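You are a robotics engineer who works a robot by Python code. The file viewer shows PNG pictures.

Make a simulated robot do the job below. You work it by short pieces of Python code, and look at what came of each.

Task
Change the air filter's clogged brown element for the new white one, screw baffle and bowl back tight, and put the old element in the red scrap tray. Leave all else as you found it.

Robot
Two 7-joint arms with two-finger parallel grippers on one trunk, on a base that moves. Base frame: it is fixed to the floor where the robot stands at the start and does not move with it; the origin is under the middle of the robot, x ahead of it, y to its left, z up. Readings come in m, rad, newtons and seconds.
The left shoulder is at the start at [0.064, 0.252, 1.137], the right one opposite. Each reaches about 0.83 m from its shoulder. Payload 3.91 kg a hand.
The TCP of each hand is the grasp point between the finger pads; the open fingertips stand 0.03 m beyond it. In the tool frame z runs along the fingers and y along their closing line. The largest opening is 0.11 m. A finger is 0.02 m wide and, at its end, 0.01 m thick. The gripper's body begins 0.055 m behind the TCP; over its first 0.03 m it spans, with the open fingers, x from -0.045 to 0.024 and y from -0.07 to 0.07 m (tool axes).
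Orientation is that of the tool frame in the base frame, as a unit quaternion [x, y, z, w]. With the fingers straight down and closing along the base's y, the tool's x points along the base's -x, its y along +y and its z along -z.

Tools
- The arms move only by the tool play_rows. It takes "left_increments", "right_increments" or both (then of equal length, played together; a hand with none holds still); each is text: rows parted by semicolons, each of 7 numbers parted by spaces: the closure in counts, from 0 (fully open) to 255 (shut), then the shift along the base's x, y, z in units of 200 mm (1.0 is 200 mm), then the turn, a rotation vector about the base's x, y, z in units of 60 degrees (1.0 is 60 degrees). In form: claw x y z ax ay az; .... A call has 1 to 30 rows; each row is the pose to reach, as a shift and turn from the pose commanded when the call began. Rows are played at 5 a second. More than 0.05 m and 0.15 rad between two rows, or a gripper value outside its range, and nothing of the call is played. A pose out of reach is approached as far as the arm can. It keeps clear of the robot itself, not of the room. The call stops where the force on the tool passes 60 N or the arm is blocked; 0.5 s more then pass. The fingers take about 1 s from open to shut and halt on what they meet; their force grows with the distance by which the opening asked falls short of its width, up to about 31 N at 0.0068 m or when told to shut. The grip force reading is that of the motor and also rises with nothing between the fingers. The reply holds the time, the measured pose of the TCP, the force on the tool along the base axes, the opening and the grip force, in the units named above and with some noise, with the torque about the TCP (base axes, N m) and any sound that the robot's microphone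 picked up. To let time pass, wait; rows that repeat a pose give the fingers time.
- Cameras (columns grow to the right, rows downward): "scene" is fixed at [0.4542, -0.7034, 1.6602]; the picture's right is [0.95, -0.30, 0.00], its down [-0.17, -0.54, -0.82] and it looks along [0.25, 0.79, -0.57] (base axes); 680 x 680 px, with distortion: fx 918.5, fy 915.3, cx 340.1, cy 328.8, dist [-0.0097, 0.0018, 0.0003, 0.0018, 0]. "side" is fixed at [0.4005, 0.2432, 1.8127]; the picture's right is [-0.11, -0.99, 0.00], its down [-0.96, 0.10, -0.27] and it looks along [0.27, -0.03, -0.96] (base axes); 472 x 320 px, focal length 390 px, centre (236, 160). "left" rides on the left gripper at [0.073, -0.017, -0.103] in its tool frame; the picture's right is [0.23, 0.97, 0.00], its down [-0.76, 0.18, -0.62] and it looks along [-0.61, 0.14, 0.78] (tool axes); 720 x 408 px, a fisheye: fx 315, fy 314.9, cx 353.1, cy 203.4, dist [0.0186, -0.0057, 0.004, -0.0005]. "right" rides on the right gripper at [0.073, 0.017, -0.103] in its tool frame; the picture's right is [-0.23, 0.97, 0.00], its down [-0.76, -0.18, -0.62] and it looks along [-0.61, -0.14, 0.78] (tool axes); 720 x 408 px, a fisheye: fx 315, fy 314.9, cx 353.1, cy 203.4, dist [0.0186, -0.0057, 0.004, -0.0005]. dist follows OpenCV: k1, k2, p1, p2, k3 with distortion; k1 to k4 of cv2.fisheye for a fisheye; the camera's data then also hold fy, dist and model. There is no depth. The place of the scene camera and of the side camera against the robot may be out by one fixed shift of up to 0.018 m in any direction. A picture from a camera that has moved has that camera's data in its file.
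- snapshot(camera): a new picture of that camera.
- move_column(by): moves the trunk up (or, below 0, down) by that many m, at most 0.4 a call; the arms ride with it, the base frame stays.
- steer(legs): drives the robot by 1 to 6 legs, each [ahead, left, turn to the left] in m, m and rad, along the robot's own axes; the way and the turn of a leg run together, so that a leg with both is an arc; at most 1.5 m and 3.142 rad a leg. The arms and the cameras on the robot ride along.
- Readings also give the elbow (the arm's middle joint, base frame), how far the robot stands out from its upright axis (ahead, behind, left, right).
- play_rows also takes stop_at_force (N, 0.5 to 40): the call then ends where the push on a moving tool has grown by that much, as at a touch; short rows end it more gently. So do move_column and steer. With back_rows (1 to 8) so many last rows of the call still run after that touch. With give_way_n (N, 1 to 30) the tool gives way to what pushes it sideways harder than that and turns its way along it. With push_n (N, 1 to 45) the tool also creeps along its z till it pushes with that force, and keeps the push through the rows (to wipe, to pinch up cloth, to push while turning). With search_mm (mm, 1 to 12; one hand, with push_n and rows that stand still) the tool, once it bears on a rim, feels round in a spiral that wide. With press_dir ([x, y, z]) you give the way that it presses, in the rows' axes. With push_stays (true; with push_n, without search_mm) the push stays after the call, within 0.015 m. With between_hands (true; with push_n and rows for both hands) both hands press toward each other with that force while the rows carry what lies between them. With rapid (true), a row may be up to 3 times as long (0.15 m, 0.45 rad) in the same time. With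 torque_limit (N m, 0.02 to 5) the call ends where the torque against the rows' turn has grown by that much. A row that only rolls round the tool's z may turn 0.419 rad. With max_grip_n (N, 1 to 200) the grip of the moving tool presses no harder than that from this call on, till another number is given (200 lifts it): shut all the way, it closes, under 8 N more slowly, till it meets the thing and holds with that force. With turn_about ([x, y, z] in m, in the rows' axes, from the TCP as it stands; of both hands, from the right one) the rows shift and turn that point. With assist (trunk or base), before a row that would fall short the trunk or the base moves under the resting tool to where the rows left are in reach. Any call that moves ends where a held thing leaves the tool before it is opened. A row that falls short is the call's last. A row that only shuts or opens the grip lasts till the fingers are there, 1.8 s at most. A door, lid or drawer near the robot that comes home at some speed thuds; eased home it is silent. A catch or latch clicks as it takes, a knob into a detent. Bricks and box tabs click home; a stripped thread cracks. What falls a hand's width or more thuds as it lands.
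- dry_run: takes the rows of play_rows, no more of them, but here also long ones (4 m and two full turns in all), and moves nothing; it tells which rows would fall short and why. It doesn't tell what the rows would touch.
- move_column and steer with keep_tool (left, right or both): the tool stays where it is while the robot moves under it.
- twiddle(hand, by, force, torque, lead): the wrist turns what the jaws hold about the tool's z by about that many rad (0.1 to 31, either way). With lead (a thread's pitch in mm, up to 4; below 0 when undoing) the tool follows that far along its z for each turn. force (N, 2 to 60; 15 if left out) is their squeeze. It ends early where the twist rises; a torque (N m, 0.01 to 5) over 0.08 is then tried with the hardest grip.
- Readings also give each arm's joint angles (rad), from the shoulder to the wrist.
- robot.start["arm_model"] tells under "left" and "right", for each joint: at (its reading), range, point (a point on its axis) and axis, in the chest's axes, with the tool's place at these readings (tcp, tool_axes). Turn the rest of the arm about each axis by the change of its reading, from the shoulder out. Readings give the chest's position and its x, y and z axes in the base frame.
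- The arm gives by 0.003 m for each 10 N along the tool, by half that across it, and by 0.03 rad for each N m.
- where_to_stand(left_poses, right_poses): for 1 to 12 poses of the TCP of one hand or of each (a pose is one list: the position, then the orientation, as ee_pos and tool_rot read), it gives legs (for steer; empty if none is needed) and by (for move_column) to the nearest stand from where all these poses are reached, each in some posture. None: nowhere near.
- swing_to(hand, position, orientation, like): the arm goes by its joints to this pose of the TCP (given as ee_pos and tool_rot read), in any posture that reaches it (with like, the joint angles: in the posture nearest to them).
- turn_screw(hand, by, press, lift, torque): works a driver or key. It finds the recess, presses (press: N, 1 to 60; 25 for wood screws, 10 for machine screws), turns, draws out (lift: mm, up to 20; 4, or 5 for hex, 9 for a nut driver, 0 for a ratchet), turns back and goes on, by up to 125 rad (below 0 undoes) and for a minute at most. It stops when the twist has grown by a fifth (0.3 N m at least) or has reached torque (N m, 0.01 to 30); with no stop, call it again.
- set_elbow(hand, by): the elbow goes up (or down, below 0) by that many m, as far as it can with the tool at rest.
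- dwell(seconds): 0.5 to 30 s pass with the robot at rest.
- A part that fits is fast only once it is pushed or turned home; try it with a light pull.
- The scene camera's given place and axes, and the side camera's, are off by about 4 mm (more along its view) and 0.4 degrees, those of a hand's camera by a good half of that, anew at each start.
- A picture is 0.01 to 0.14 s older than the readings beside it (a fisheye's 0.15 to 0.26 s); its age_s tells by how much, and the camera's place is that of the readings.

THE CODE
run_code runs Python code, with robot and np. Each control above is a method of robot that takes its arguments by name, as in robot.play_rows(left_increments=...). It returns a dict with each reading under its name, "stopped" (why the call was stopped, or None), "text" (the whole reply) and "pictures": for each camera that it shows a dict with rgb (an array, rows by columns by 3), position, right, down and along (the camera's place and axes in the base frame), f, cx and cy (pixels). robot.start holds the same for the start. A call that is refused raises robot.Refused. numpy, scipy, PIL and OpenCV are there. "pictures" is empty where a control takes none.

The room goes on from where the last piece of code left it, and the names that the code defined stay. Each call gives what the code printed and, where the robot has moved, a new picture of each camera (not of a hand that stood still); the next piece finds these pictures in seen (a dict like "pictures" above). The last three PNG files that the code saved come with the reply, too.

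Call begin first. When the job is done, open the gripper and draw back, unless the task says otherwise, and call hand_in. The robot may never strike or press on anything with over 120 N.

Request:
begin()

```text
The code runs in /workdir/runs/start0.
clock: 0.0
left_ee_pos: [0.3347, 0.4901, 1.1693]
left_tool_rot: [0.0, 1.0, 0.0, 0.001]
left_contact_force: [-0.5, 0.0, 0.7]
left_ft_torque: [-0.03, -0.04, 0.0]
left_grip_width: 0.1098
left_grasp_force: 0.0
left_joint angles: [0.831, 2.063, -0.042, 1.895, 2.126, -1.731, 0.272]
left_elbow: [0.0361, 0.5448, 1.2921]
right_ee_pos: [0.431, 0.0081, 1.1748]
right_tool_rot: [0.0, 1.0, 0.001, 0.0]
right_contact_force: [0.0, -0.2, -0.3]
right_ft_torque: [-0.01, 0.01, 0.0]
right_grip_width: 0.1098
right_grasp_force: 0.0
right_joint angles: [2.452, 0.169, -1.388, 1.518, -1.162, 1.827, -1.7]
right_elbow: [0.3659, -0.2765, 1.2752]
trunk travel left (down, up): [-0.4, 0.114]
robot x, y, heading: [-0.0008, -0.0047, -0.002]
stands out: [0.478, 0.291, 0.62, 0.344]
chest position: [0.0454, 0.0007, 1.1467]
chest axes: [[0.8926, 0.0, -0.4508], [0.0, 1.0, 0.0], [0.4508, 0.0, 0.8926]]
at 0 s; pictures: scene, right, left, side
```

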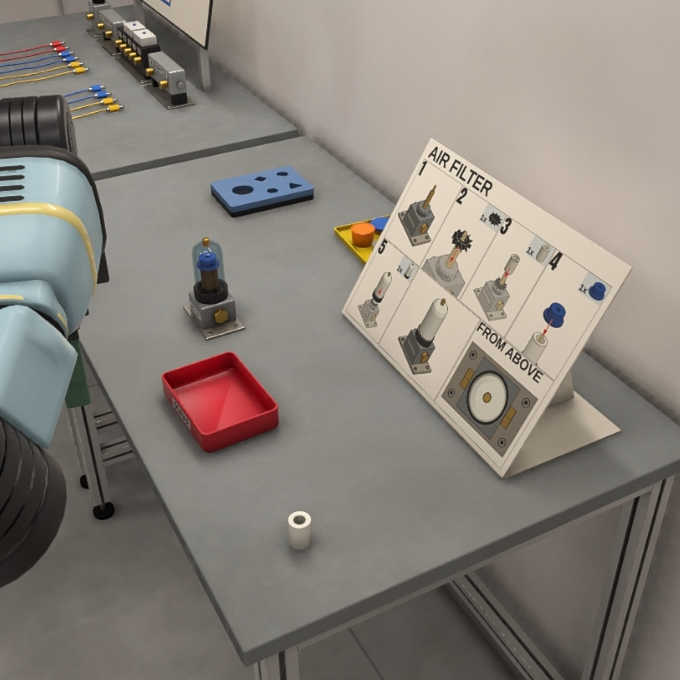

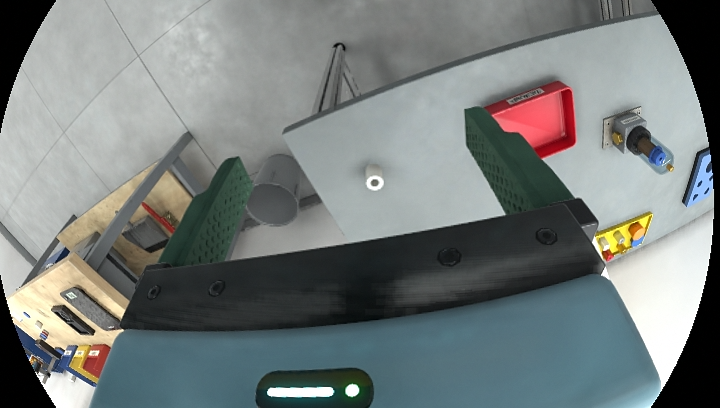

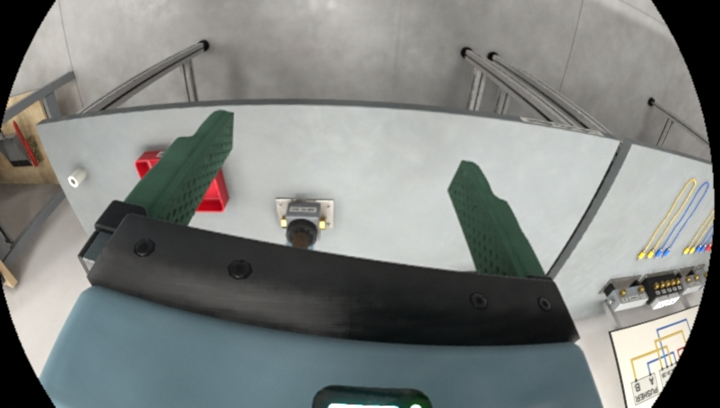

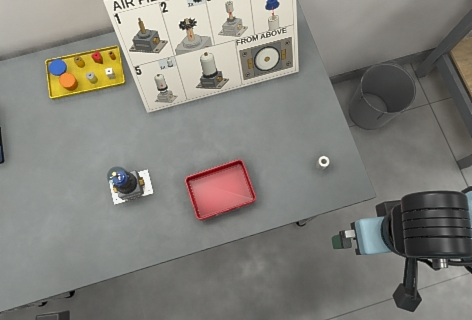

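```python
from PIL import Image
import cv2, json
S=robot.start
print(S.keys())
for k,v in S['pictures'].items():
    print(k,{a:(b if a!='rgb' else b.shape) for a,b in v.items()})
print(S['arm_model'])
def crop(img,x0,y0,x1,y1,s,name):
    im=Image.fromarray(np.asarray(img)[y0:y1,x0:x1].astype(np.uint8)).resize((int((x1-x0)*s),int((y1-y0)*s)),Image.BICUBIC); im.save(name)
P=S['pictures']
crop(P['scene']['rgb'],330,120,650,490,3,'a.png')
crop(P['scene']['rgb'],160,220,280,350,7,'b.png')
crop(P['right']['rgb'],580,90,700,200,7,'c.png')
```

```text
dict_keys(['stopped', 'text', 'clock', 'left_ee_pos', 'left_tool_rot', 'left_contact_force', 'left_ft_torque', 'left_grip_width', 'left_grasp_force', 'left_joint angles', 'left_elbow', 'right_ee_pos', 'right_tool_rot', 'right_contact_force', 'right_ft_torque', 'right_grip_width', 'right_grasp_force', 'right_joint angles', 'right_elbow', 'trunk travel left (down, up)', 'robot x, y, heading', 'stands out', 'chest position', 'chest axes', 'pictures', 'arm_model'])
scene {'position': array([ 0.4542, -0.7034,  1.6602]), 'right': array([ 0.9538, -0.3003,  0.    ]), 'down': array([-0.1702, -0.5405, -0.824 ]), 'along': array([ 0.2475,  0.7859, -0.5666]), 'f': 918.5, 'cx': 340.1, 'cy': 328.8, 'fy': 915.3, 'dist': array([-0.0097,  0.0018,  0.0003,  0.0018,  0.    ]), 'model': 'radial', 'age_s': 0.066, 'rgb': (680, 680, 3)}
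right {'position': array([0.3589, 0.026 , 1.2777]), 'right': array([ 2.267e-01,  9.740e-01, -7.000e-04]), 'down': array([ 0.7613, -0.1767,  0.6238]), 'along': array([ 0.6074, -0.1419, -0.7816]), 'f': 315.0, 'cx': 353.1, 'cy': 203.4, 'fy': 314.9, 'dist': array([ 0.0186, -0.0057,  0.004 , -0.0005]), 'model': 'fisheye', 'age_s': 0.193, 'rgb': (408, 720, 3)}
left {'position': array([0.2605, 0.4736, 1.2731]), 'right': array([-2.268e-01,  9.739e-01, -1.000e-04]), 'down': array([0.7612, 0.1774, 0.6238]), 'along': array([ 0.6076,  0.1414, -0.7816]), 'f': 315.0, 'cx': 353.1, 'cy': 203.4, 'fy': 314.9, 'dist': array([ 0.0186, -0.0057,  0.004 , -0.0005]), 'model': 'fisheye', 'age_s': 0.217, 'rgb': (408, 720, 3)}
side {'position': array([0.4005, 0.2432, 1.8127]), 'right': array([-0.1075, -0.9942,  0.    ]), 'down': array([-0.9578,  0.1036, -0.268 ]), 'along': array([ 0.2665, -0.0288, -0.9634]), 'f': 389.5, 'cx': 236.0, 'cy': 160.0, 'age_s': 0.062, 'rgb': (320, 472, 3)}
{'left': {'at': [0.8299, 2.06246, -0.04136, 1.89613, 2.12529, -1.73206, 0.27192], 'range': [[-1.15192, 2.96706], [-0.40143, 2.56563], [-2.56563, 2.56563], [0.03491, 2.51327], [-2.86234, 2.86234], [-2.00713, 2.00713], [-3.00197, 3.00197]], 'point': [[0.02, 0.182, 0.0], [0.02, 0.252, 0.0], [-0.0148, 0.34, 0.0318], [-0.0749, 0.546, 0.1274], [-0.0018, 0.5453, 0.1997], [0.1603, 0.4903, 0.3195], [0.1851, 0.4904, 0.2704]], 'axis': [[0.0, -1.0, 0.0], [0.6749, 0.0, 0.7379], [0.3483, -0.8816, -0.3186], [0.622, 0.4717, -0.625], [-0.7758, 0.2633, -0.5734], [-0.2374, -0.9638, -0.1213], [-0.4524, -0.0008, 0.8918]], 'slides': [False, False, False, False, False, False, False], 'tcp': [0.2462, 0.4905, 0.15], 'tool_axes': [[-0.8918, -0.002, -0.4524], [-0.0021, 1.0, -0.0002], [0.4524, 0.0008, -0.8918]]}, 'right': {'at': [2.45271, 0.16947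, -1.38666, 1.51879, -1.16309, 1.82806, -1.70065], 'range': [[-1.15192, 2.96706], [-0.40143, 2.56563], [-2.56563, 2.56563], [0.03491, 2.51327], [-2.86234, 2.86234], [-2.00713, 2.00713], [-3.00197, 3.00197]], 'point': [[0.02, -0.182, 0.0], [0.02, -0.252, 0.0], [0.0826, -0.2688, 0.076], [0.2274, -0.279, 0.2606], [0.2459, -0.1914, 0.3109], [0.2452, 0.009, 0.3701], [0.2701, 0.009, 0.321]], 'axis': [[0.0, -1.0, 0.0], [0.772, 0.0, -0.6356], [0.6265, -0.1686, 0.761], [-0.7786, -0.1804, 0.601], [-0.0033, 0.9589, 0.2836], [-0.8848, 0.1294, -0.4476], [0.4514, 0.0001, -0.8923]], 'slides': [False, False, False, False, False, False, False], 'tcp': [0.331, 0.009, 0.2006], 'tool_axes': [[-0.8923, -0.0001, -0.4514], [-0.0001, 1.0, 0.0], [0.4514, 0.0001, -0.8923]]}}
at 0 s; pictures: a.png, b.png, c.png
```

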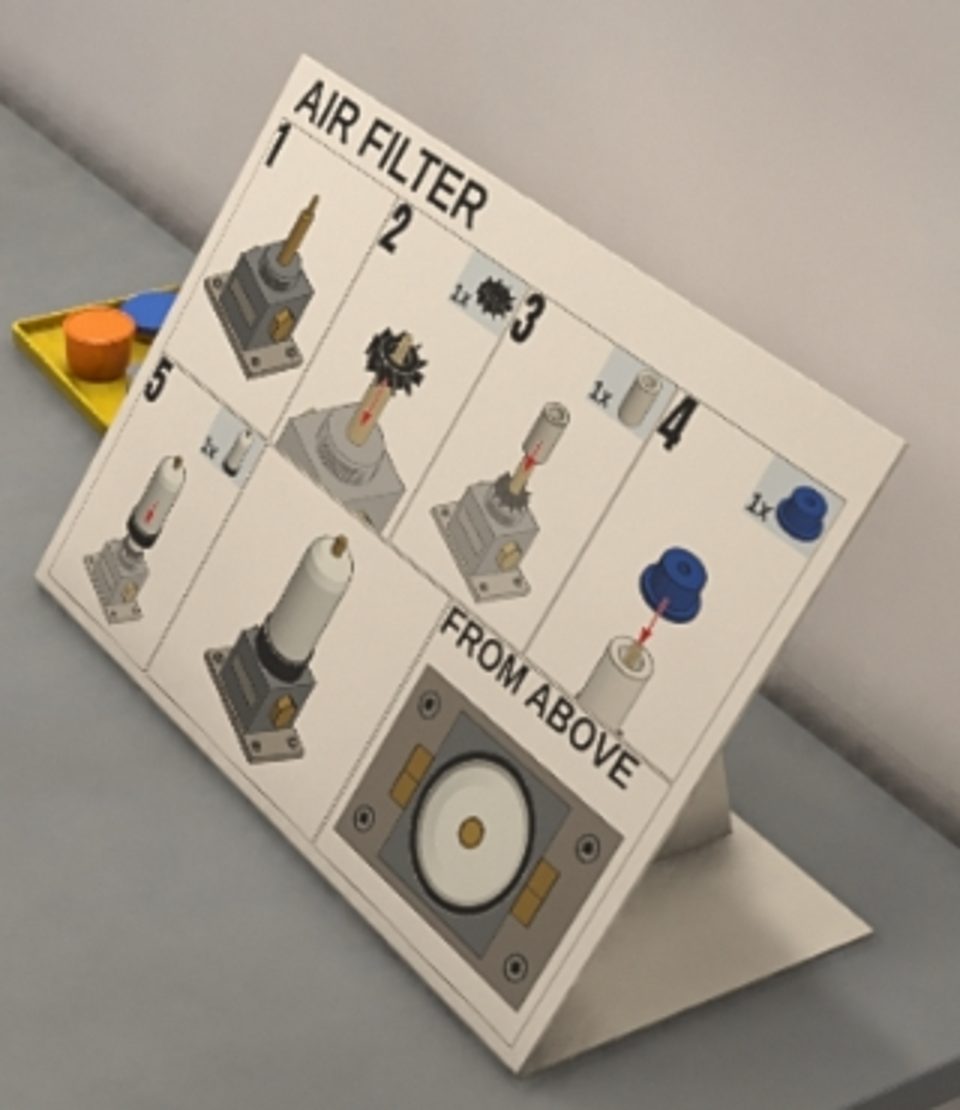

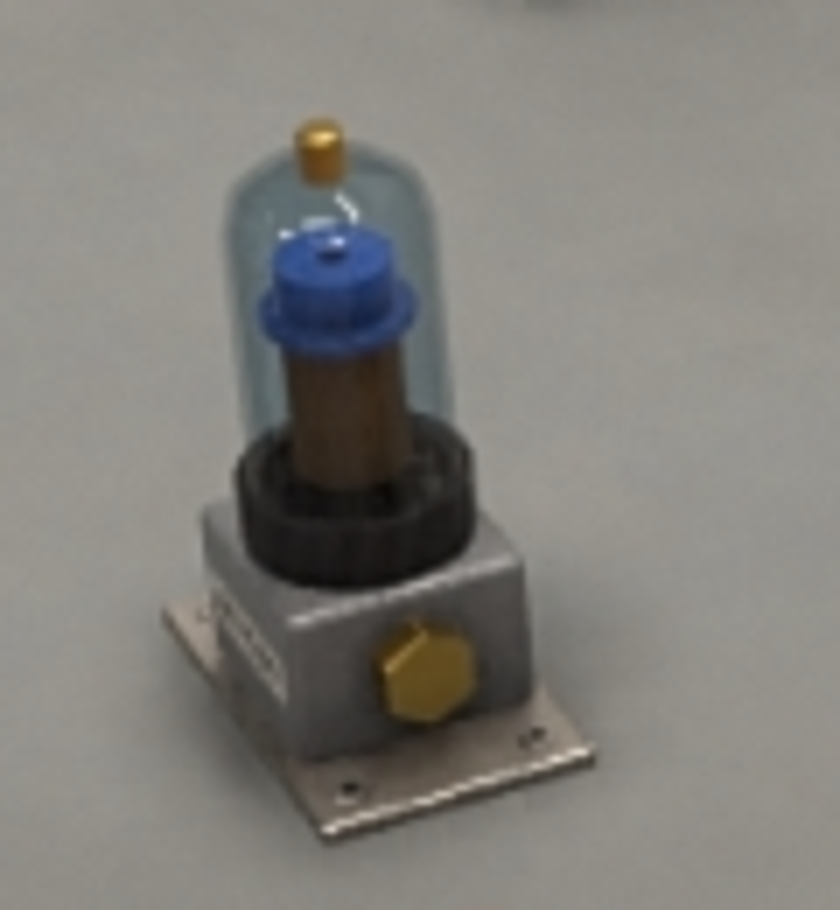

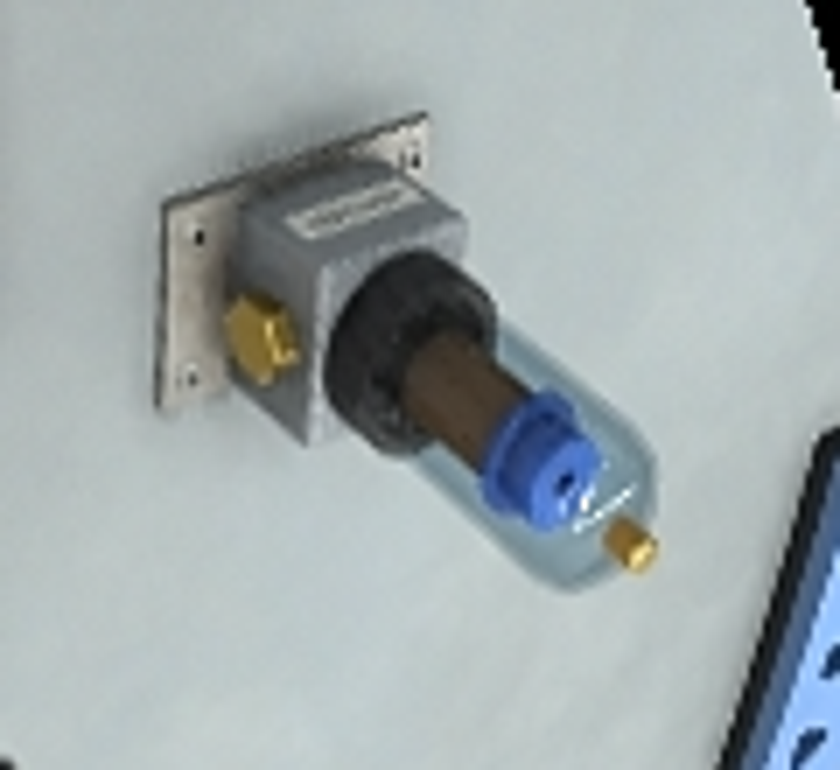

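```python
from scipy.spatial.transform import Rotation as R
from scipy.optimize import least_squares
def ray(c,u,v):
    K=np.array([[c['f'],0,c['cx']],[0,c.get('fy',c['f']),c['cy']],[0,0,1]],float)
    pt=np.array([[[u,v]]],float)
    m=c.get('model')
    if m=='fisheye': q=cv2.fisheye.undistortPoints(pt,K,np.array(c['dist'],float))[0,0]
    elif m=='radial': q=cv2.undistortPoints(pt,K,np.array(c['dist'],float))[0,0]
    else: q=np.array([(u-c['cx'])/c['f'],(v-c['cy'])/c['f']])
    d=q[0]*np.array(c['right'])+q[1]*np.array(c['down'])+np.array(c['along'])
    return np.array(c['position'],float),d/np.linalg.norm(d)
def proj(c,p):
    p=np.atleast_2d(np.array(p,float))-np.array(c['position'])
    q=np.stack([p@np.array(c['right']),p@np.array(c['down']),p@np.array(c['along'])],1)
    K=np.array([[c['f'],0,c['cx']],[0,c.get('fy',c['f']),c['cy']],[0,0,1]],float)
    m=c.get('model')
    if m=='fisheye':
        r=np.hypot(q[:,0],q[:,1]); th=np.arctan2(r,q[:,2]); k=c['dist']
        td=th*(1+k[0]*th**2+k[1]*th**4+k[2]*th**6+k[3]*th**8)
        s=td/np.maximum(r,1e-12)
        return np.stack([K[0,0]*q[:,0]*s+K[0,2],K[1,1]*q[:,1]*s+K[1,2]],1)
    d=np.array(c['dist'],float) if m=='radial' else np.zeros(5)
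    return cv2.projectPoints(q.reshape(-1,1,3),np.zeros(3),np.zeros(3),K,d)[0][:,0]
def tri(obs):
    A=np.zeros((3,3));b=np.zeros(3);rs=[]
    for c,u,v in obs:
        o,d=ray(c,u,v);M=np.eye(3)-np.outer(d,d);A+=M;b+=M@o;rs.append((o,M))
    p=np.linalg.solve(A,b)
    return p,[round(float(np.linalg.norm(M@(p-o))),4) for o,M in rs]
def onz(c,u,v,z):
    o,d=ray(c,u,v);return o+d*(z-o[2])/d[2]
np.set_printoptions(precision=4,suppress=True)
sc,sd,cr,cl=P['scene'],P['side'],P['right'],P['left']
print('tip',tri([(sc,205.7,239),(cr,671.5,168.5),(sd,113,173)]))
print('white top',tri([(sc,299.5,518.5),(cr,375,183),(sd,324,161),(cl,75,180)]))
print('plate corner',tri([(sc,244.7,328),(cr,602,148),(sd,153.5,193.5)]))
print('plate corner2',tri([(sc,206.5,338.5),(cr,603.5,119),(cl,275.5,198)]))
print('table corner',tri([(sc,243,654),(cr,284,130),(sd,375,198),(cl,38,124)]))
crop(sd['rgb'],90,145,170,215,10,'a.png')
crop(cl['rgb'],260,180,350,260,9,'b.png')
crop(sc['rgb'],270,495,330,560,10,'c.png')
```

```text
tip (array([0.6245, 0.4828, 0.9986]), [0.0084, 0.0098, 0.002])
white top (array([0.6271, 0.002 , 0.8948]), [0.0062, 0.0052, 0.0016, 0.0055])
plate corner (array([0.6334, 0.4147, 0.8804]), [0.0246, 0.0157, 0.0379])
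plate corner2 (array([0.5983, 0.4178, 0.8668]), [0.0088, 0.0077, 0.0032])
table corner (array([ 0.5314, -0.1186,  0.8537]), [0.0035, 0.003, 0.0004, 0.0006])
at 0 s; pictures: a.png, b.png, c.png
```

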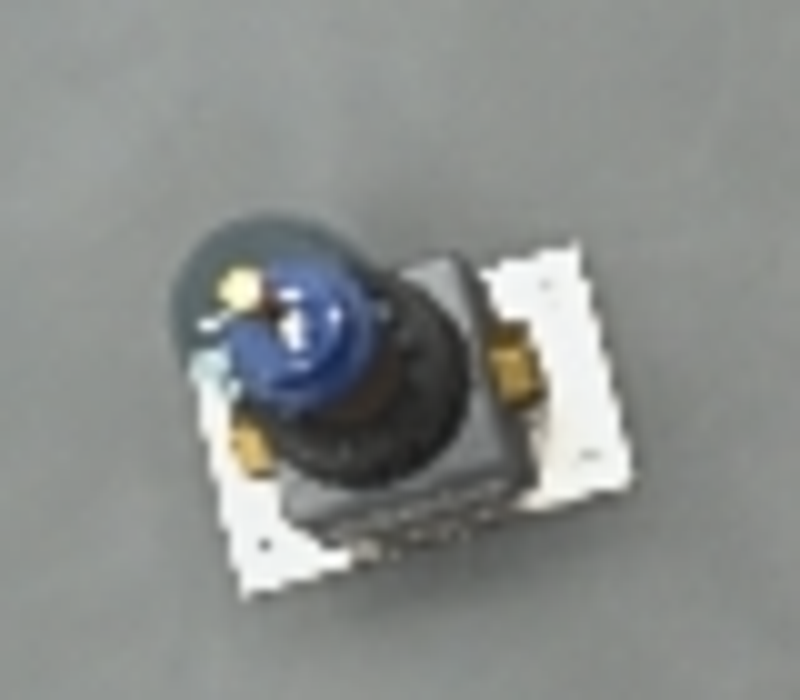

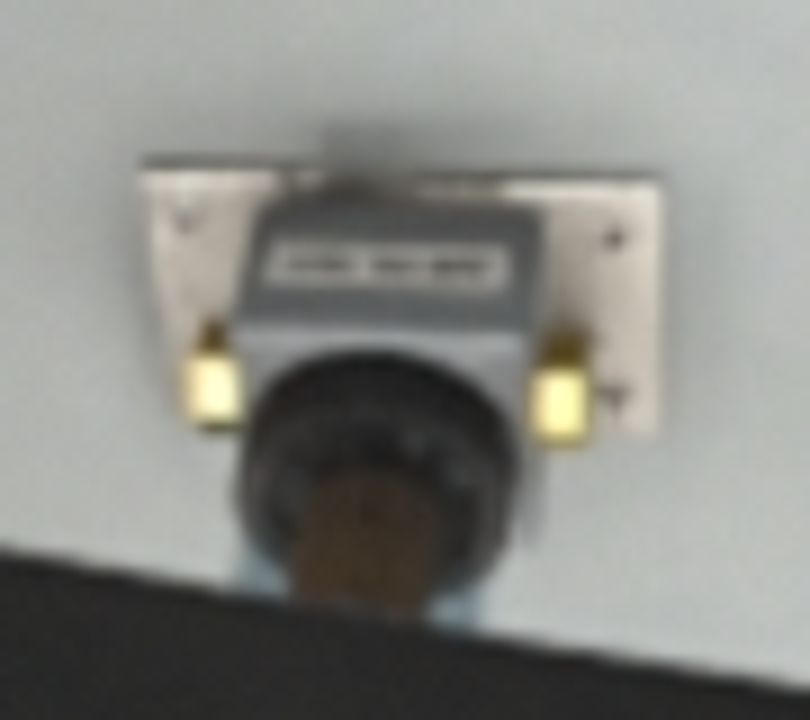

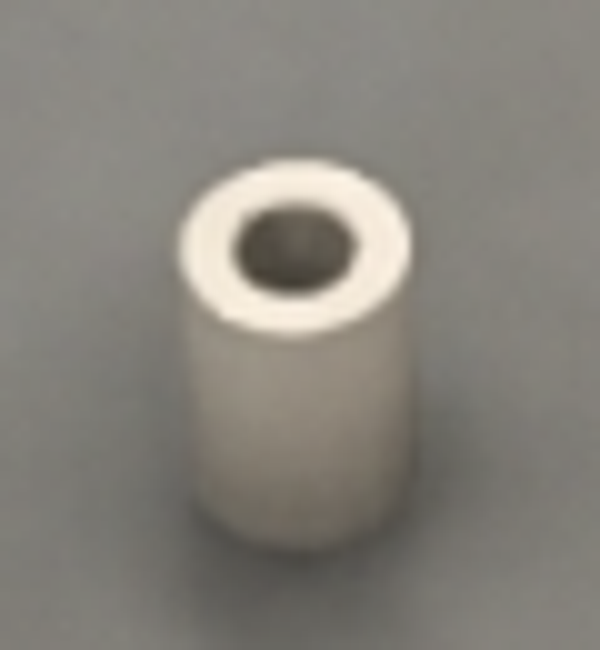

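```python
zt=0.855
print('edge',onz(sd,375,198,zt),onz(sd,0,310,zt),onz(cl,300,105,zt),onz(cl,620,141,zt))
print('tray',[onz(sd,u,v,zt+0.03) for u,v in [(185,177),(243,160),(257,203),(197,222)]])
print('card',onz(sd,149,112,zt),onz(sd,298,70,zt))
print('plate',[onz(sd,u,v,zt) for u,v in [(114.3,204.8),(153.5,193.7),(147.8,169)]])
print('plate l',[onz(cl,u,v,zt) for u,v in [(275.8,198.5),(333.8,200),(333,228)]])
print(robot.where_to_stand(left_poses=[[0.625,0.47,0.93,0,1,0,0],[0.625,0.47,1.12,0,1,0,0]],right_poses=[[0.625,0.47,0.93,0,1,0,0],[0.625,0.47,1.1,0,1,0,0],[0.627,0.0,0.89,0,1,0,0]]))
import inspect
print([m for m in dir(robot) if not m.startswith('_')])
```

```text
edge [ 0.5309 -0.1183  0.855 ] [0.3671 0.794  0.855 ] [0.4302 0.4365 0.855 ] [0.3267 1.0016 0.855 ]
tray [array([0.6277, 0.344 , 0.885 ]), array([0.6553, 0.1983, 0.885 ]), array([0.5453, 0.1769, 0.885 ]), array([0.5156, 0.3236, 0.885 ])]
card [0.821 0.429 0.855] [0.9006 0.019  0.855 ]
plate [array([0.5834, 0.5262, 0.855 ]), array([0.6009, 0.4284, 0.855 ]), array([0.6659, 0.4395, 0.855 ])]
plate l [array([0.6051, 0.4181, 0.855 ]), array([0.5858, 0.5159, 0.855 ]), array([0.6495, 0.5266, 0.855 ])]
{'stopped': None, 'text': 'legs: [[0.3, 0.375, 0.0]]\nby: 0.0', 'legs': [[0.3, 0.375, 0.0]], 'by': 0.0, 'pictures': {}}
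['Refused', 'start']
at 0 s; pictures: scene, side
```

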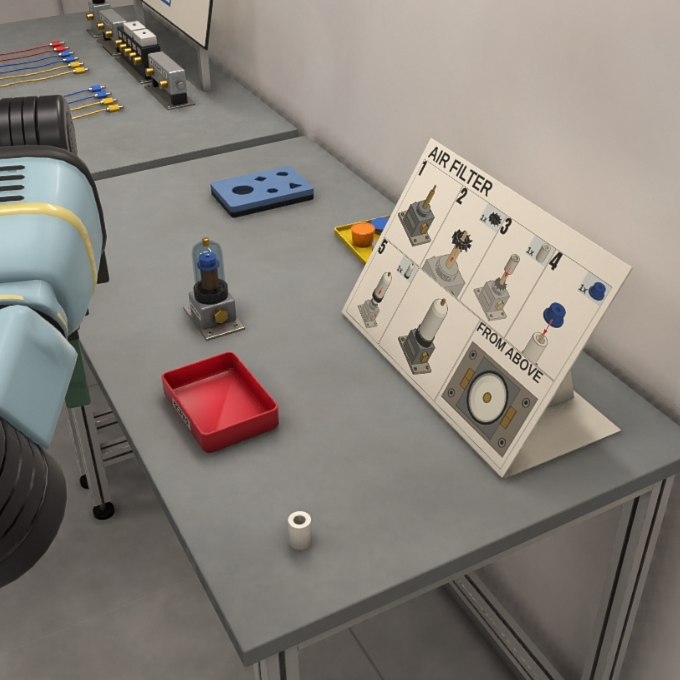

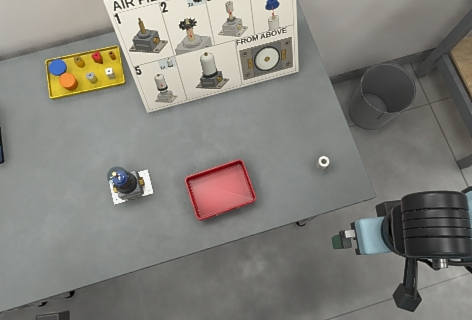

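```python
r=robot.steer(legs=[[0.135,0.335,0],[0,0,0.177]])
print(r['text'])
```

```text
clock: 4.5
left_ee_pos: [0.3776, 0.8761, 1.1687]
left_tool_rot: [-0.089, 0.996, 0.001, 0.001]
left_contact_force: [-0.1, -0.5, 0.3]
left_ft_torque: [0.02, -0.03, 0.05]
left_grip_width: 0.1098
left_grasp_force: 0.0
left_joint angles: [0.831, 2.063, -0.042, 1.895, 2.126, -1.731, 0.272]
left_elbow: [0.0779, 0.8795, 1.2936]
right_ee_pos: [0.5586, 0.4192, 1.1747]
right_tool_rot: [-0.088, 0.996, 0.0, 0.001]
right_contact_force: [0.1, -0.1, 0.4]
right_ft_torque: [0.02, -0.06, 0.01]
right_grip_width: 0.1098
right_grasp_force: 0.0
right_joint angles: [2.452, 0.169, -1.386, 1.518, -1.162, 1.827, -1.7]
right_elbow: [0.5469, 0.1252, 1.2746]
trunk travel left (down, up): [-0.4, 0.114]
robot x, y, heading: [0.1339, 0.3394, 0.179]
stands out: [0.478, 0.291, 0.62, 0.344]
chest position: [0.1802, 0.3426, 1.1455]
chest axes: [[0.8791, 0.1555, -0.4505], [-0.1742, 0.9847, -0.0001], [0.4436, 0.0785, 0.8928]]
at 5 s; pictures: scene, right, left, side
```

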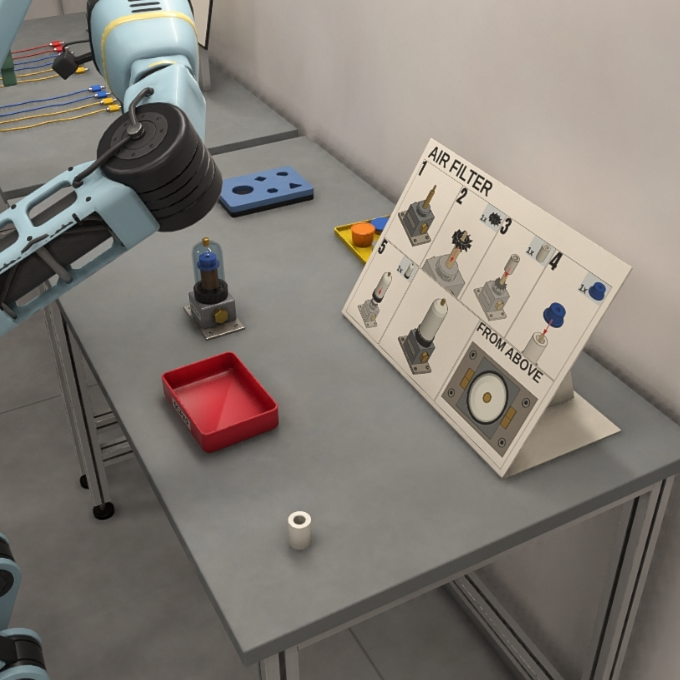

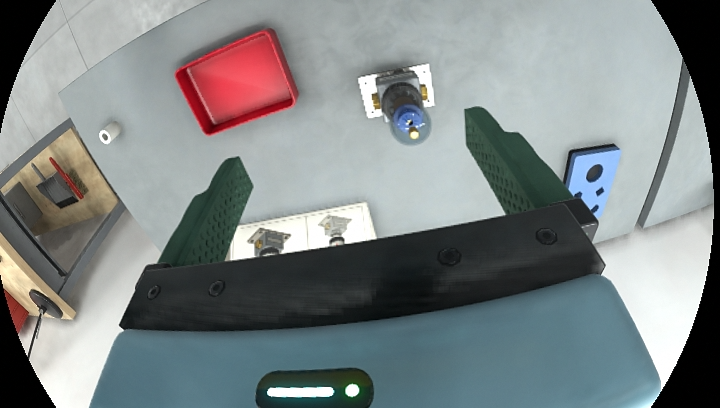

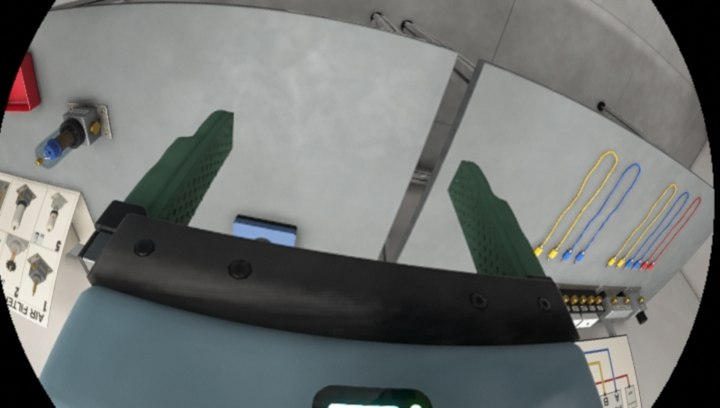

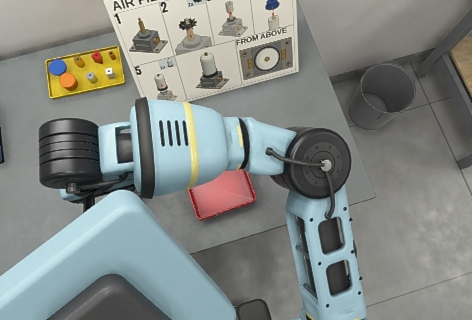

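```python
last=r
def upd(r):
    global last
    if 'right_ee_pos' in r: last=r
    return r
def pose(h): return np.array(last[h+'_ee_pos'],float),R.from_quat(last[h+'_tool_rot'])
def down(yaw): return R.from_euler('z',yaw)*R.from_quat([0,1,0,0])
H=0.177
ef=np.array([np.cos(H),np.sin(H),0]); el=np.array([-np.sin(H),np.cos(H),0]); ez=np.array([0,0,1.])
claw={'left':0,'right':0}
def fmt(rows): return '; '.join('%d %.6f %.6f %.6f %.6f %.6f %.6f'%(c,*(np.array(d)/0.2),*(np.array(w)/(np.pi/3))) for c,d,w in rows)
def mkrows(h,d,w,step=0.03,astep=0.1,hold=1,c=None):
    c=claw[h] if c is None else c
    n=max(1,int(np.ceil(max(np.linalg.norm(d)/step,np.linalg.norm(w)/astep))))
    return [(c,np.array(d)*(i/n),np.array(w)*(i/n)) for i in range(1,n+1)]+[(c,np.array(d),np.array(w))]*hold
def brief(h,r=None):
    r=r or last
    p,q=np.array(r[h+'_ee_pos']),R.from_quat(r[h+'_tool_rot'])
    e=(q*R.from_quat([0,1,0,0]).inv()).as_euler('xyz')
    print(h,'t',r['clock'],'p',p,'rpy',e,'F',r[h+'_contact_force'],'T',r[h+'_ft_torque'],'w',r[h+'_grip_width'],'g',r[h+'_grasp_force'],'j7',r[h+'_joint angles'][6],'stop',r['stopped'])
    extra=[l for l in r['text'].split('\n') if not l.startswith(('left_','right_','clock','trunk travel','robot x','stands out','chest'))]
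    if extra: print('   ',extra)
def rel(h,d=(0,0,0),w=(0,0,0),step=0.03,astep=0.1,hold=1,c=None,quiet=False,**kw):
    if c is not None: claw[h]=c
    rows=mkrows(h,np.array(d,float),np.array(w,float),step,astep,hold)
    assert len(rows)<=30,len(rows)
    r=upd(robot.play_rows(**{h+'_increments':fmt(rows)},**kw))
    if not quiet: brief(h,r)
    return r
def go(h,p=None,q=None,**kw):
    p0,q0=pose(h)
    d=np.zeros(3) if p is None else np.array(p)-p0
    w=np.zeros(3) if q is None else (q*q0.inv()).as_rotvec()
    return rel(h,d,w,**kw)
def dry(h,p=None,q=None):
    p0,q0=pose(h)
    d=np.zeros(3) if p is None else np.array(p)-p0
    w=np.zeros(3) if q is None else (q*q0.inv()).as_rotvec()
    print(robot.dry_run(**{h+'_increments':fmt(mkrows(h,d,w,0.045,0.14,0))})['text'])
def snap(cam):
    r=robot.snapshot(camera=cam); upd(r); return r['pictures'][cam]
c1=seen['right'];c2=seen['left']
print('tip',tri([(cr,670,168.3),(c1,413,134),(c2,39,162.5)]))
for i in range(4):
    r=robot.snapshot(camera='right'); print(r.keys() if i==0 else '', r.get('right_ee_pos'),r.get('right_tool_rot'),r['pictures']['right']['position'],r['pictures']['right']['along'])
crop(c1['rgb'],345,50,455,160,8,'a.png')
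crop(c2['rgb'],20,90,125,180,8,'b.png')
```

```text
tip (array([0.6269, 0.4756, 0.9912]), [0.0021, 0.0019, 0.0019])
dict_keys(['stopped', 'text', 'taken', 'pictures']) None None [0.4842 0.4237 1.2782] [ 0.6236 -0.0323 -0.7811]
 None None [0.4842 0.4237 1.2782] [ 0.6236 -0.0323 -0.7811]
 None None [0.4842 0.4237 1.2782] [ 0.6236 -0.0323 -0.7811]
 None None [0.4842 0.4237 1.2782] [ 0.6236 -0.0323 -0.7811]
at 5 s; pictures: a.png, b.png
```

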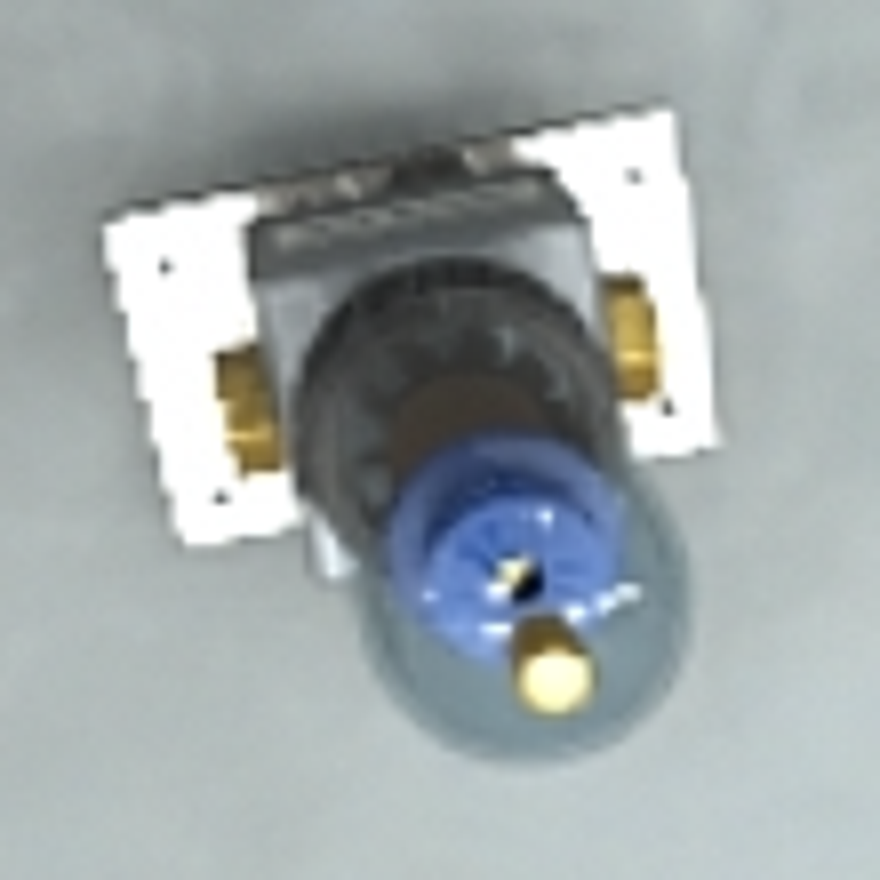

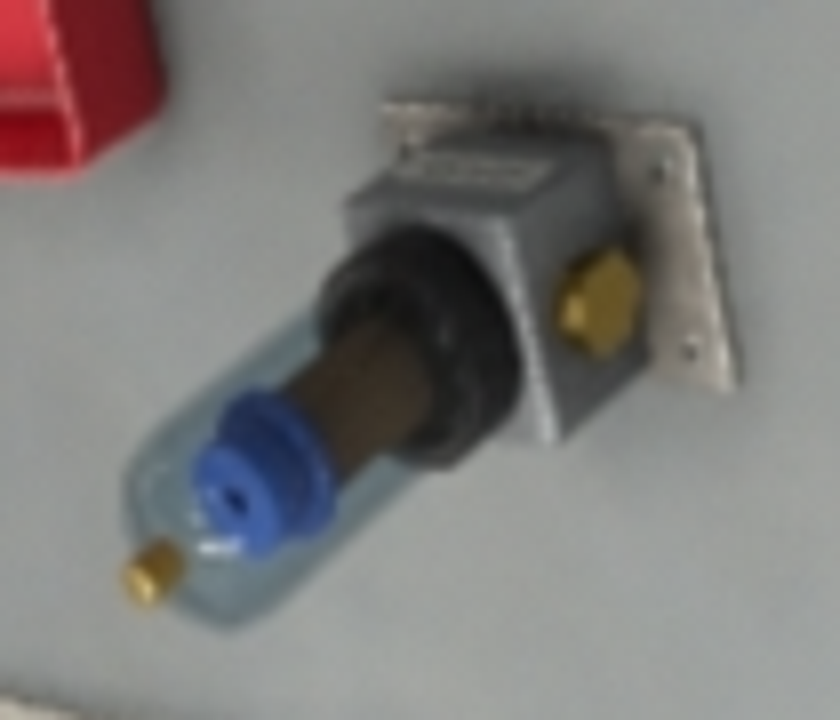

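```python
dry('right',[0.627,0.4756,1.06],down(H))
dry('right',[0.627,0.4756,0.94],down(H))
r=go('right',[0.627,0.4756,1.06],down(H),hold=3)
print(r['right_joint angles'],r['chest position'],r['pictures'].keys())
```

```text
every row is in reach
every row is in reach
right t 6.3 p [0.6275 0.4765 1.0595] rpy [0.     0.     0.1762] F [0.2, 0.5, 0.7] T [-0.02, 0.02, 0.01] w 0.1098 g 0.0 j7 -1.89 stop None
    ["right joints allow a turn about the tool's z of: [5.236, -1.047]"]
[2.302, 0.017, -1.585, 1.262, -1.319, 1.641, -1.89] [0.1814, 0.3432, 1.1448] dict_keys([])
at 6 s; pictures: scene, right, side
```

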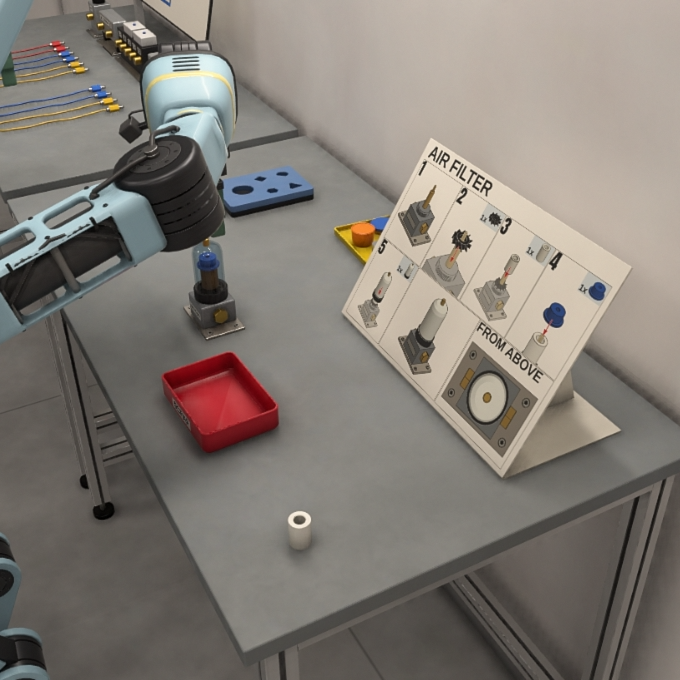

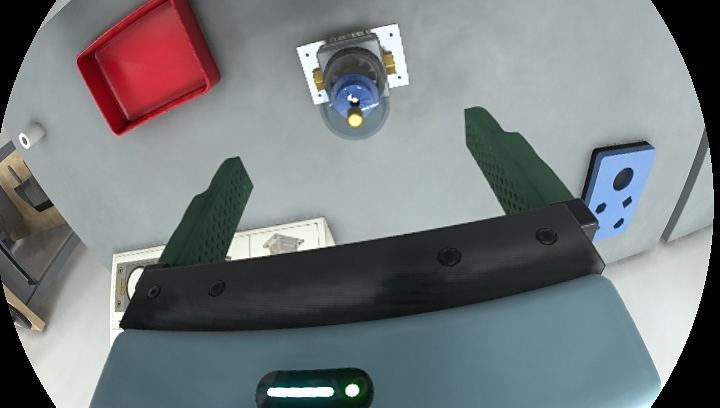

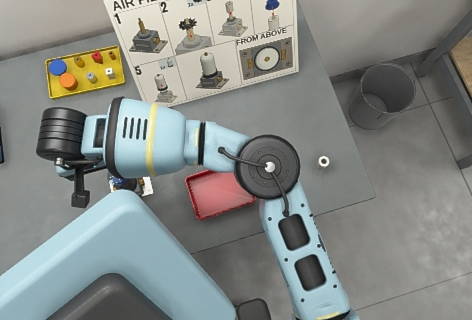

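```python
views=[]
def grab(h='right'):
    r=upd(robot.dwell(seconds=0.5))
    c=snap(h); c=dict(c); c['tp']=np.array(r[h+'_ee_pos']); c['tq']=r[h+'_tool_rot']
    return c
views.append(grab())
for y in [0.8,-0.8,-1.6,-2.4,-3.14]:
    go('right',[0.627,0.4756,1.06],down(H+y),astep=0.14,hold=2)
    views.append(grab())
    print(last['right_joint angles'])
def sheet(ims,cols,name):
    h,w=ims[0].shape[:2]; rows=(len(ims)+cols-1)//cols
    out=np.zeros((rows*h,cols*w,3),np.uint8)
    for i,m in enumerate(ims): out[i//cols*h:i//cols*h+h,i%cols*w:i%cols*w+w]=m
    Image.fromarray(out).save(name)
def zc(img,x0,y0,x1,y1,s):
    return cv2.resize(np.asarray(img,np.uint8)[y0:y1,x0:x1],None,fx=s,fy=s,interpolation=cv2.INTER_CUBIC)
sheet([zc(v['rgb'],280,0,430,150,3) for v in views],3,'a.png')
```

```text
right t 8.7 p [0.627  0.4738 1.0596] rpy [-0.0018  0.0009  0.981 ] F [0.0, 0.6, -0.9] T [-0.01, 0.03, 0.0] w 0.1098 g 0.0 j7 -2.686 stop None
    ["right joints allow a turn about the tool's z of: [5.934, -0.349]"]
[2.288, 0.023, -1.566, 1.272, -1.337, 1.655, -2.684]
right t 12.0 p [0.6283 0.4772 1.0607] rpy [ 0.0006 -0.0019 -0.6283] F [1.0, 0.0, -0.6] T [-0.02, 0.0, 0.01] w 0.1098 g 0.1 j7 -1.098 stop None
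    ["right joints allow a turn about the tool's z of: [4.363, -1.92]"]
[2.342, 0.016, -1.646, 1.265, -1.264, 1.597, -1.1]
right t 14.4 p [0.6264 0.4743 1.0599] rpy [-0.0011  0.0043 -1.4251] F [0.1, -0.4, 0.3] T [-0.01, 0.0, 0.0] w 0.1098 g 0.0 j7 -0.309 stop None
    ["right joints allow a turn about the tool's z of: [3.665, -2.618]"]
[2.368, 0.021, -1.709, 1.279, -1.208, 1.543, -0.309]
right t 16.6 p [0.627  0.4767 1.0605] rpy [ 0.0018 -0.0009 -2.2259] F [-0.2, 0.0, -0.8] T [0.03, 0.01, -0.03] w 0.1098 g 0.0 j7 0.461 stop None
    ["right joints allow a turn about the tool's z of: [2.793, -3.491]"]
[2.438, 0.0, -1.796, 1.265, -1.119, 1.494, 0.459]
right t 18.8 p [0.6281 0.4754 1.0603] rpy [-0.0002 -0.002  -2.9634] F [0.5, 0.6, -1.0] T [-0.02, 0.01, -0.03] w 0.1098 g 0.1 j7 1.175 stop None
    ["right joints allow a turn about the tool's z of: [2.094, -4.189]"]
[2.489, -0.009, -1.868, 1.271, -1.047, 1.443, 1.173]
at 19 s; pictures: scene, right, side, a.png
```

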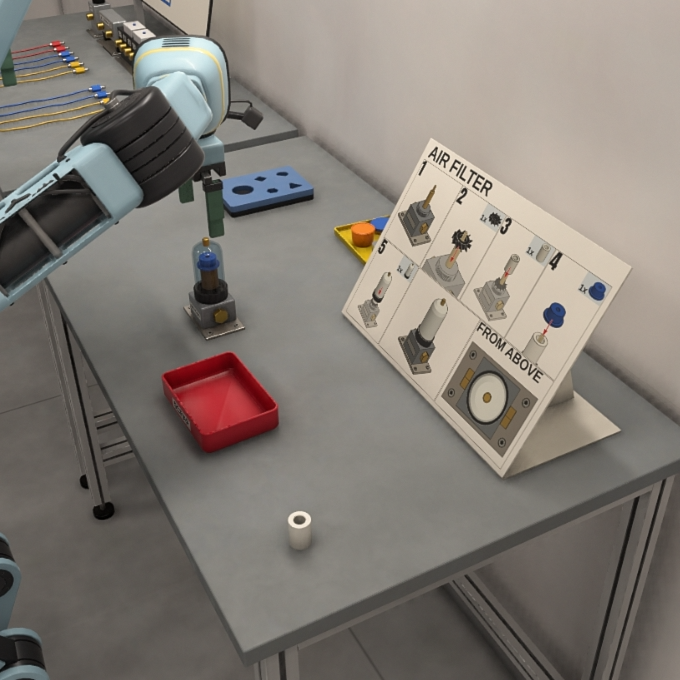

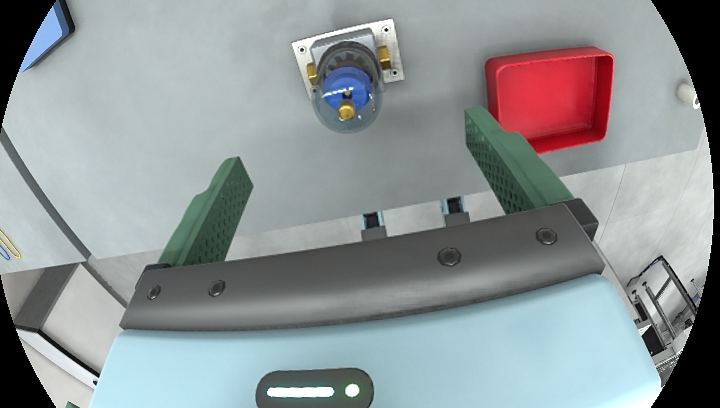

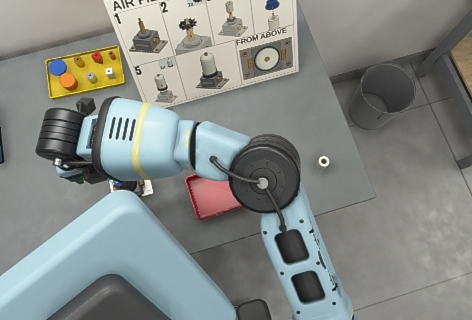

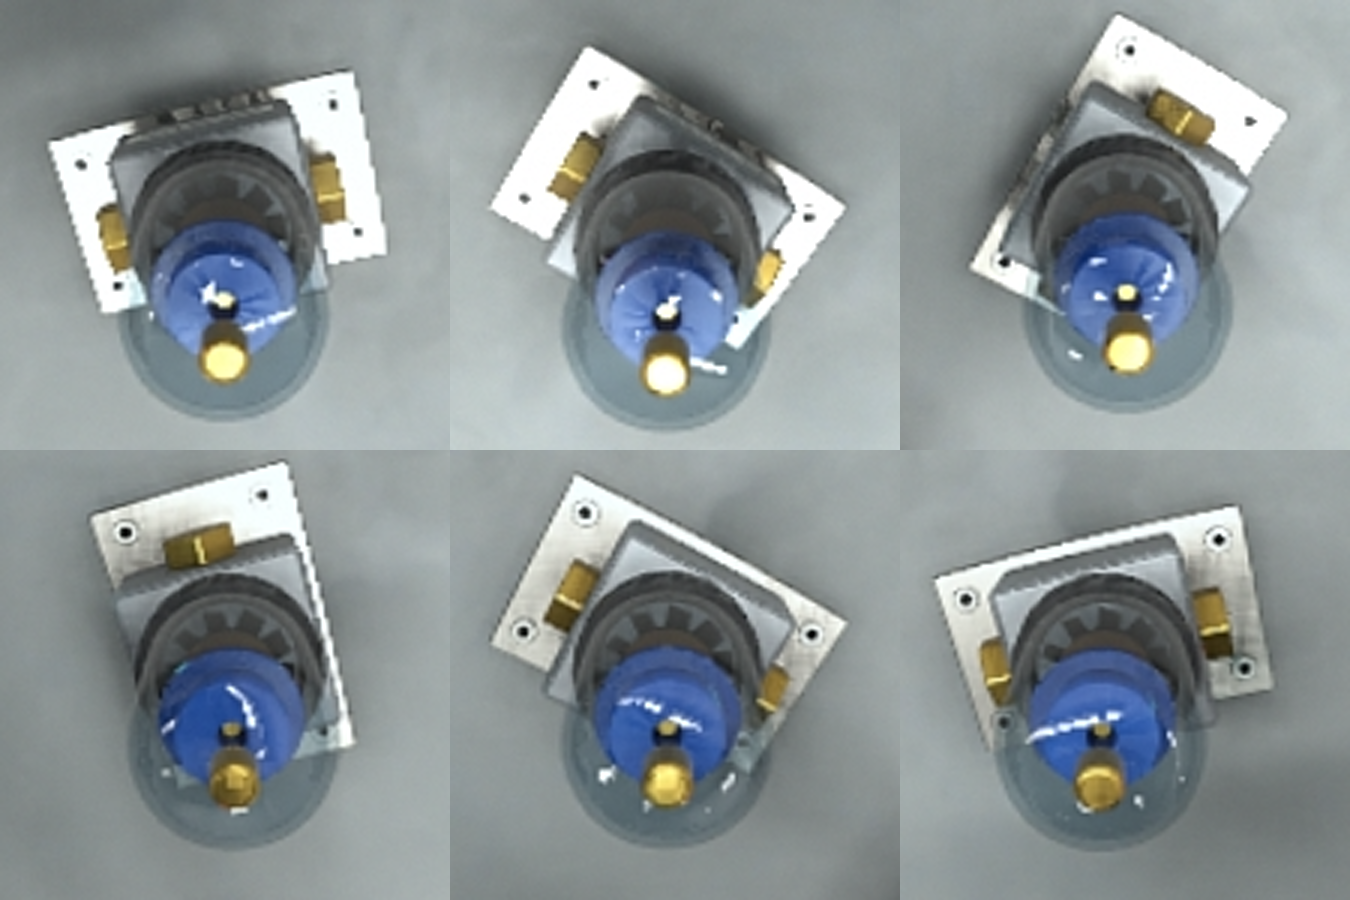

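```python
raw=[dict(A=(81,164),B=(333,104),C=(357,232),D=(118,287),tip=(225,360),stud=(224,299)),
dict(A=(594,84),B=(808,216),C=(735,319),D=(524,198),tip=(666,375),stud=(667,311)),
dict(A=(1004,262),B=(1129,50),C=(1250,121),tip=(1128,351),stud=(1127,292)),
dict(B=(125,532),C=(262,495),D=(322,731),tip=(235,786),stud=(231,730)),
dict(B=(523,632),C=(585,513),D=(812,634),tip=(667,786),stud=(668,729)),
dict(B=(1003,722),C=(965,599),D=(1218,540),A=(1244,668),tip=(1100,788),stud=(1101,730))]
OBS=[]
for i,d in enumerate(raw):
    for k,(X,Y) in d.items():
        OBS.append((views[i],k,280+(X-450*(i%3)+0.5)/3-0.5,(Y-450*(i//3)+0.5)/3-0.5))
for v in views:
    q=R.from_quat(v['tq']); print(q.inv().apply(v['position']-v['tp']),q.inv().apply(v['along']),q.inv().apply(v['right']))
def fixcam(c,x):
    M=np.stack([c['right'],c['down'],c['along']],1)
    M2=M@R.from_rotvec(x[3:6]).as_matrix()
    o=dict(c); o['position']=np.array(c['position'])+M@x[:3]; o['right'],o['down'],o['along']=M2[:,0],M2[:,1],M2[:,2]
    return o
def BA(OBS):
    names=sorted(set(o[1] for o in OBS))
    p0=[tri([(c,u,v) for c,k,u,v in OBS if k==n])[0] for n in names]
    def res(x):
        out=[]
        for c,k,u,v in OBS:
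            j=names.index(k); out+=list((proj(fixcam(c,x),x[6+3*j:9+3*j])[0]-[u,v])/0.5)
        return np.r_[out,x[:3]/0.002,x[3:6]/0.004]
    s=least_squares(res,np.r_[np.zeros(6),np.ravel(p0)])
    cov=np.linalg.inv(s.jac.T@s.jac); sg=np.sqrt(np.diag(cov))
    print('cam',s.x[:6],sg[:6],'rms px',np.sqrt(np.mean(s.fun[:-6]**2))*0.5)
    pts={n:s.x[6+3*j:9+3*j] for j,n in enumerate(names)}
    for j,n in enumerate(names): print(n,pts[n],sg[6+3*j:9+3*j],p0[j])
    return s.x[:6],pts
xr,pts=BA(OBS)
print(np.mean([pts[k] for k in 'ABCD'],0))
```

```text
[ 0.0714  0.0163 -0.1039] [-0.6069 -0.1427  0.7819] [-0.228   0.9737  0.0007]
[ 0.072   0.0161 -0.1032] [-0.6064 -0.1416  0.7825] [-0.2292  0.9734 -0.0014]
[ 0.0727  0.016  -0.1035] [-0.6051 -0.1429  0.7831] [-0.2294  0.9734  0.0004]
[ 0.072   0.0173 -0.1025] [-0.6061 -0.1416  0.7826] [-0.228   0.9737 -0.0005]
[ 0.072   0.0168 -0.1028] [-0.6079 -0.1436  0.781 ] [-0.2272  0.9738  0.0021]
[ 0.0734  0.0173 -0.1029] [-0.6081 -0.1411  0.7813] [-0.2243  0.9746  0.0014]
cam [ 0.001  -0.0037 -0.0029  0.0033  0.0033  0.0005] [0.0004 0.0019 0.0019 0.0039 0.0026 0.0032] rms px 0.6266204238761186
A [0.6155 0.428  0.8152] [0.0005 0.0013 0.01  ] [0.6163 0.4307 0.8409]
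B [0.5981 0.5186 0.8171] [0.0009 0.0012 0.01  ] [0.5998 0.5153 0.8428]
C [0.6467 0.5278 0.8175] [0.0006 0.0015 0.01  ] [0.6449 0.5237 0.8431]
D [0.6638 0.4372 0.8183] [0.001  0.0011 0.01  ] [0.6607 0.4399 0.844 ]
stud [0.6309 0.478  0.9334] [0.0002 0.0002 0.0062] [0.6301 0.4776 0.9495]
tip [0.631 0.478 0.973] [0.0002 0.0002 0.0051] [0.6303 0.4776 0.986 ]
[0.6311 0.4779 0.817 ]
at 19 s; pictures: none, as the robot has not moved
```

```python
AX=np.array([0.631,0.478,0])
go('right',AX+[0,0,1.06],down(H-1.6),astep=0.14,hold=1,quiet=True)
v2=[]
for d,y in [(-0.07*ef,0),(-0.03*ef+0.08*el,0),(-0.03*ef-0.09*el,0)]:
    go('right',AX+d+[0,0,1.06],down(H+y),astep=0.14,hold=2)
    v2.append(grab())
ims=[]
org=[]
for v in v2:
    u,w=proj(v,AX+[0,0,0.93])[0]; x0,y0=int(u-75),max(0,int(w-75)); org.append((x0,y0))
    ims.append(zc(v['rgb'],x0,y0,x0+150,y0+170,3))
sheet(ims,3,'a.png');print(org)
print(last['right_joint angles'])
```

```text
right t 25.2 p [0.562  0.4653 1.0615] rpy [ 0.004  -0.0004  0.1802] F [0.6, 0.4, 0.3] T [-0.02, -0.02, 0.0] w 0.1098 g 0.0 j7 -1.669 stop None
    ["right joints allow a turn about the tool's z of: [5.061, -1.222]"]
right t 27.4 p [0.5855 0.5512 1.0582] rpy [ 0.002  -0.0002  0.1762] F [-0.4, -0.4, 0.1] T [0.04, 0.02, 0.01] w 0.1098 g 0.0 j7 -1.831 stop None
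    ["right joints allow a turn about the tool's z of: [0.175, -1.047]"]
right t 29.6 p [0.6191 0.384  1.0606] rpy [-0.0018  0.0022  0.1743] F [0.6, 0.0, 0.1] T [0.0, 0.0, 0.0] w 0.1098 g 0.1 j7 -1.813 stop None
    ["right joints allow a turn about the tool's z of: [5.236, -1.222]"]
[(297, 90), (194, 71), (399, 27)]
[2.246, 0.305, -1.489, 1.614, -1.367, 1.705, -1.813]
at 30 s; pictures: scene, right, side, a.png
```

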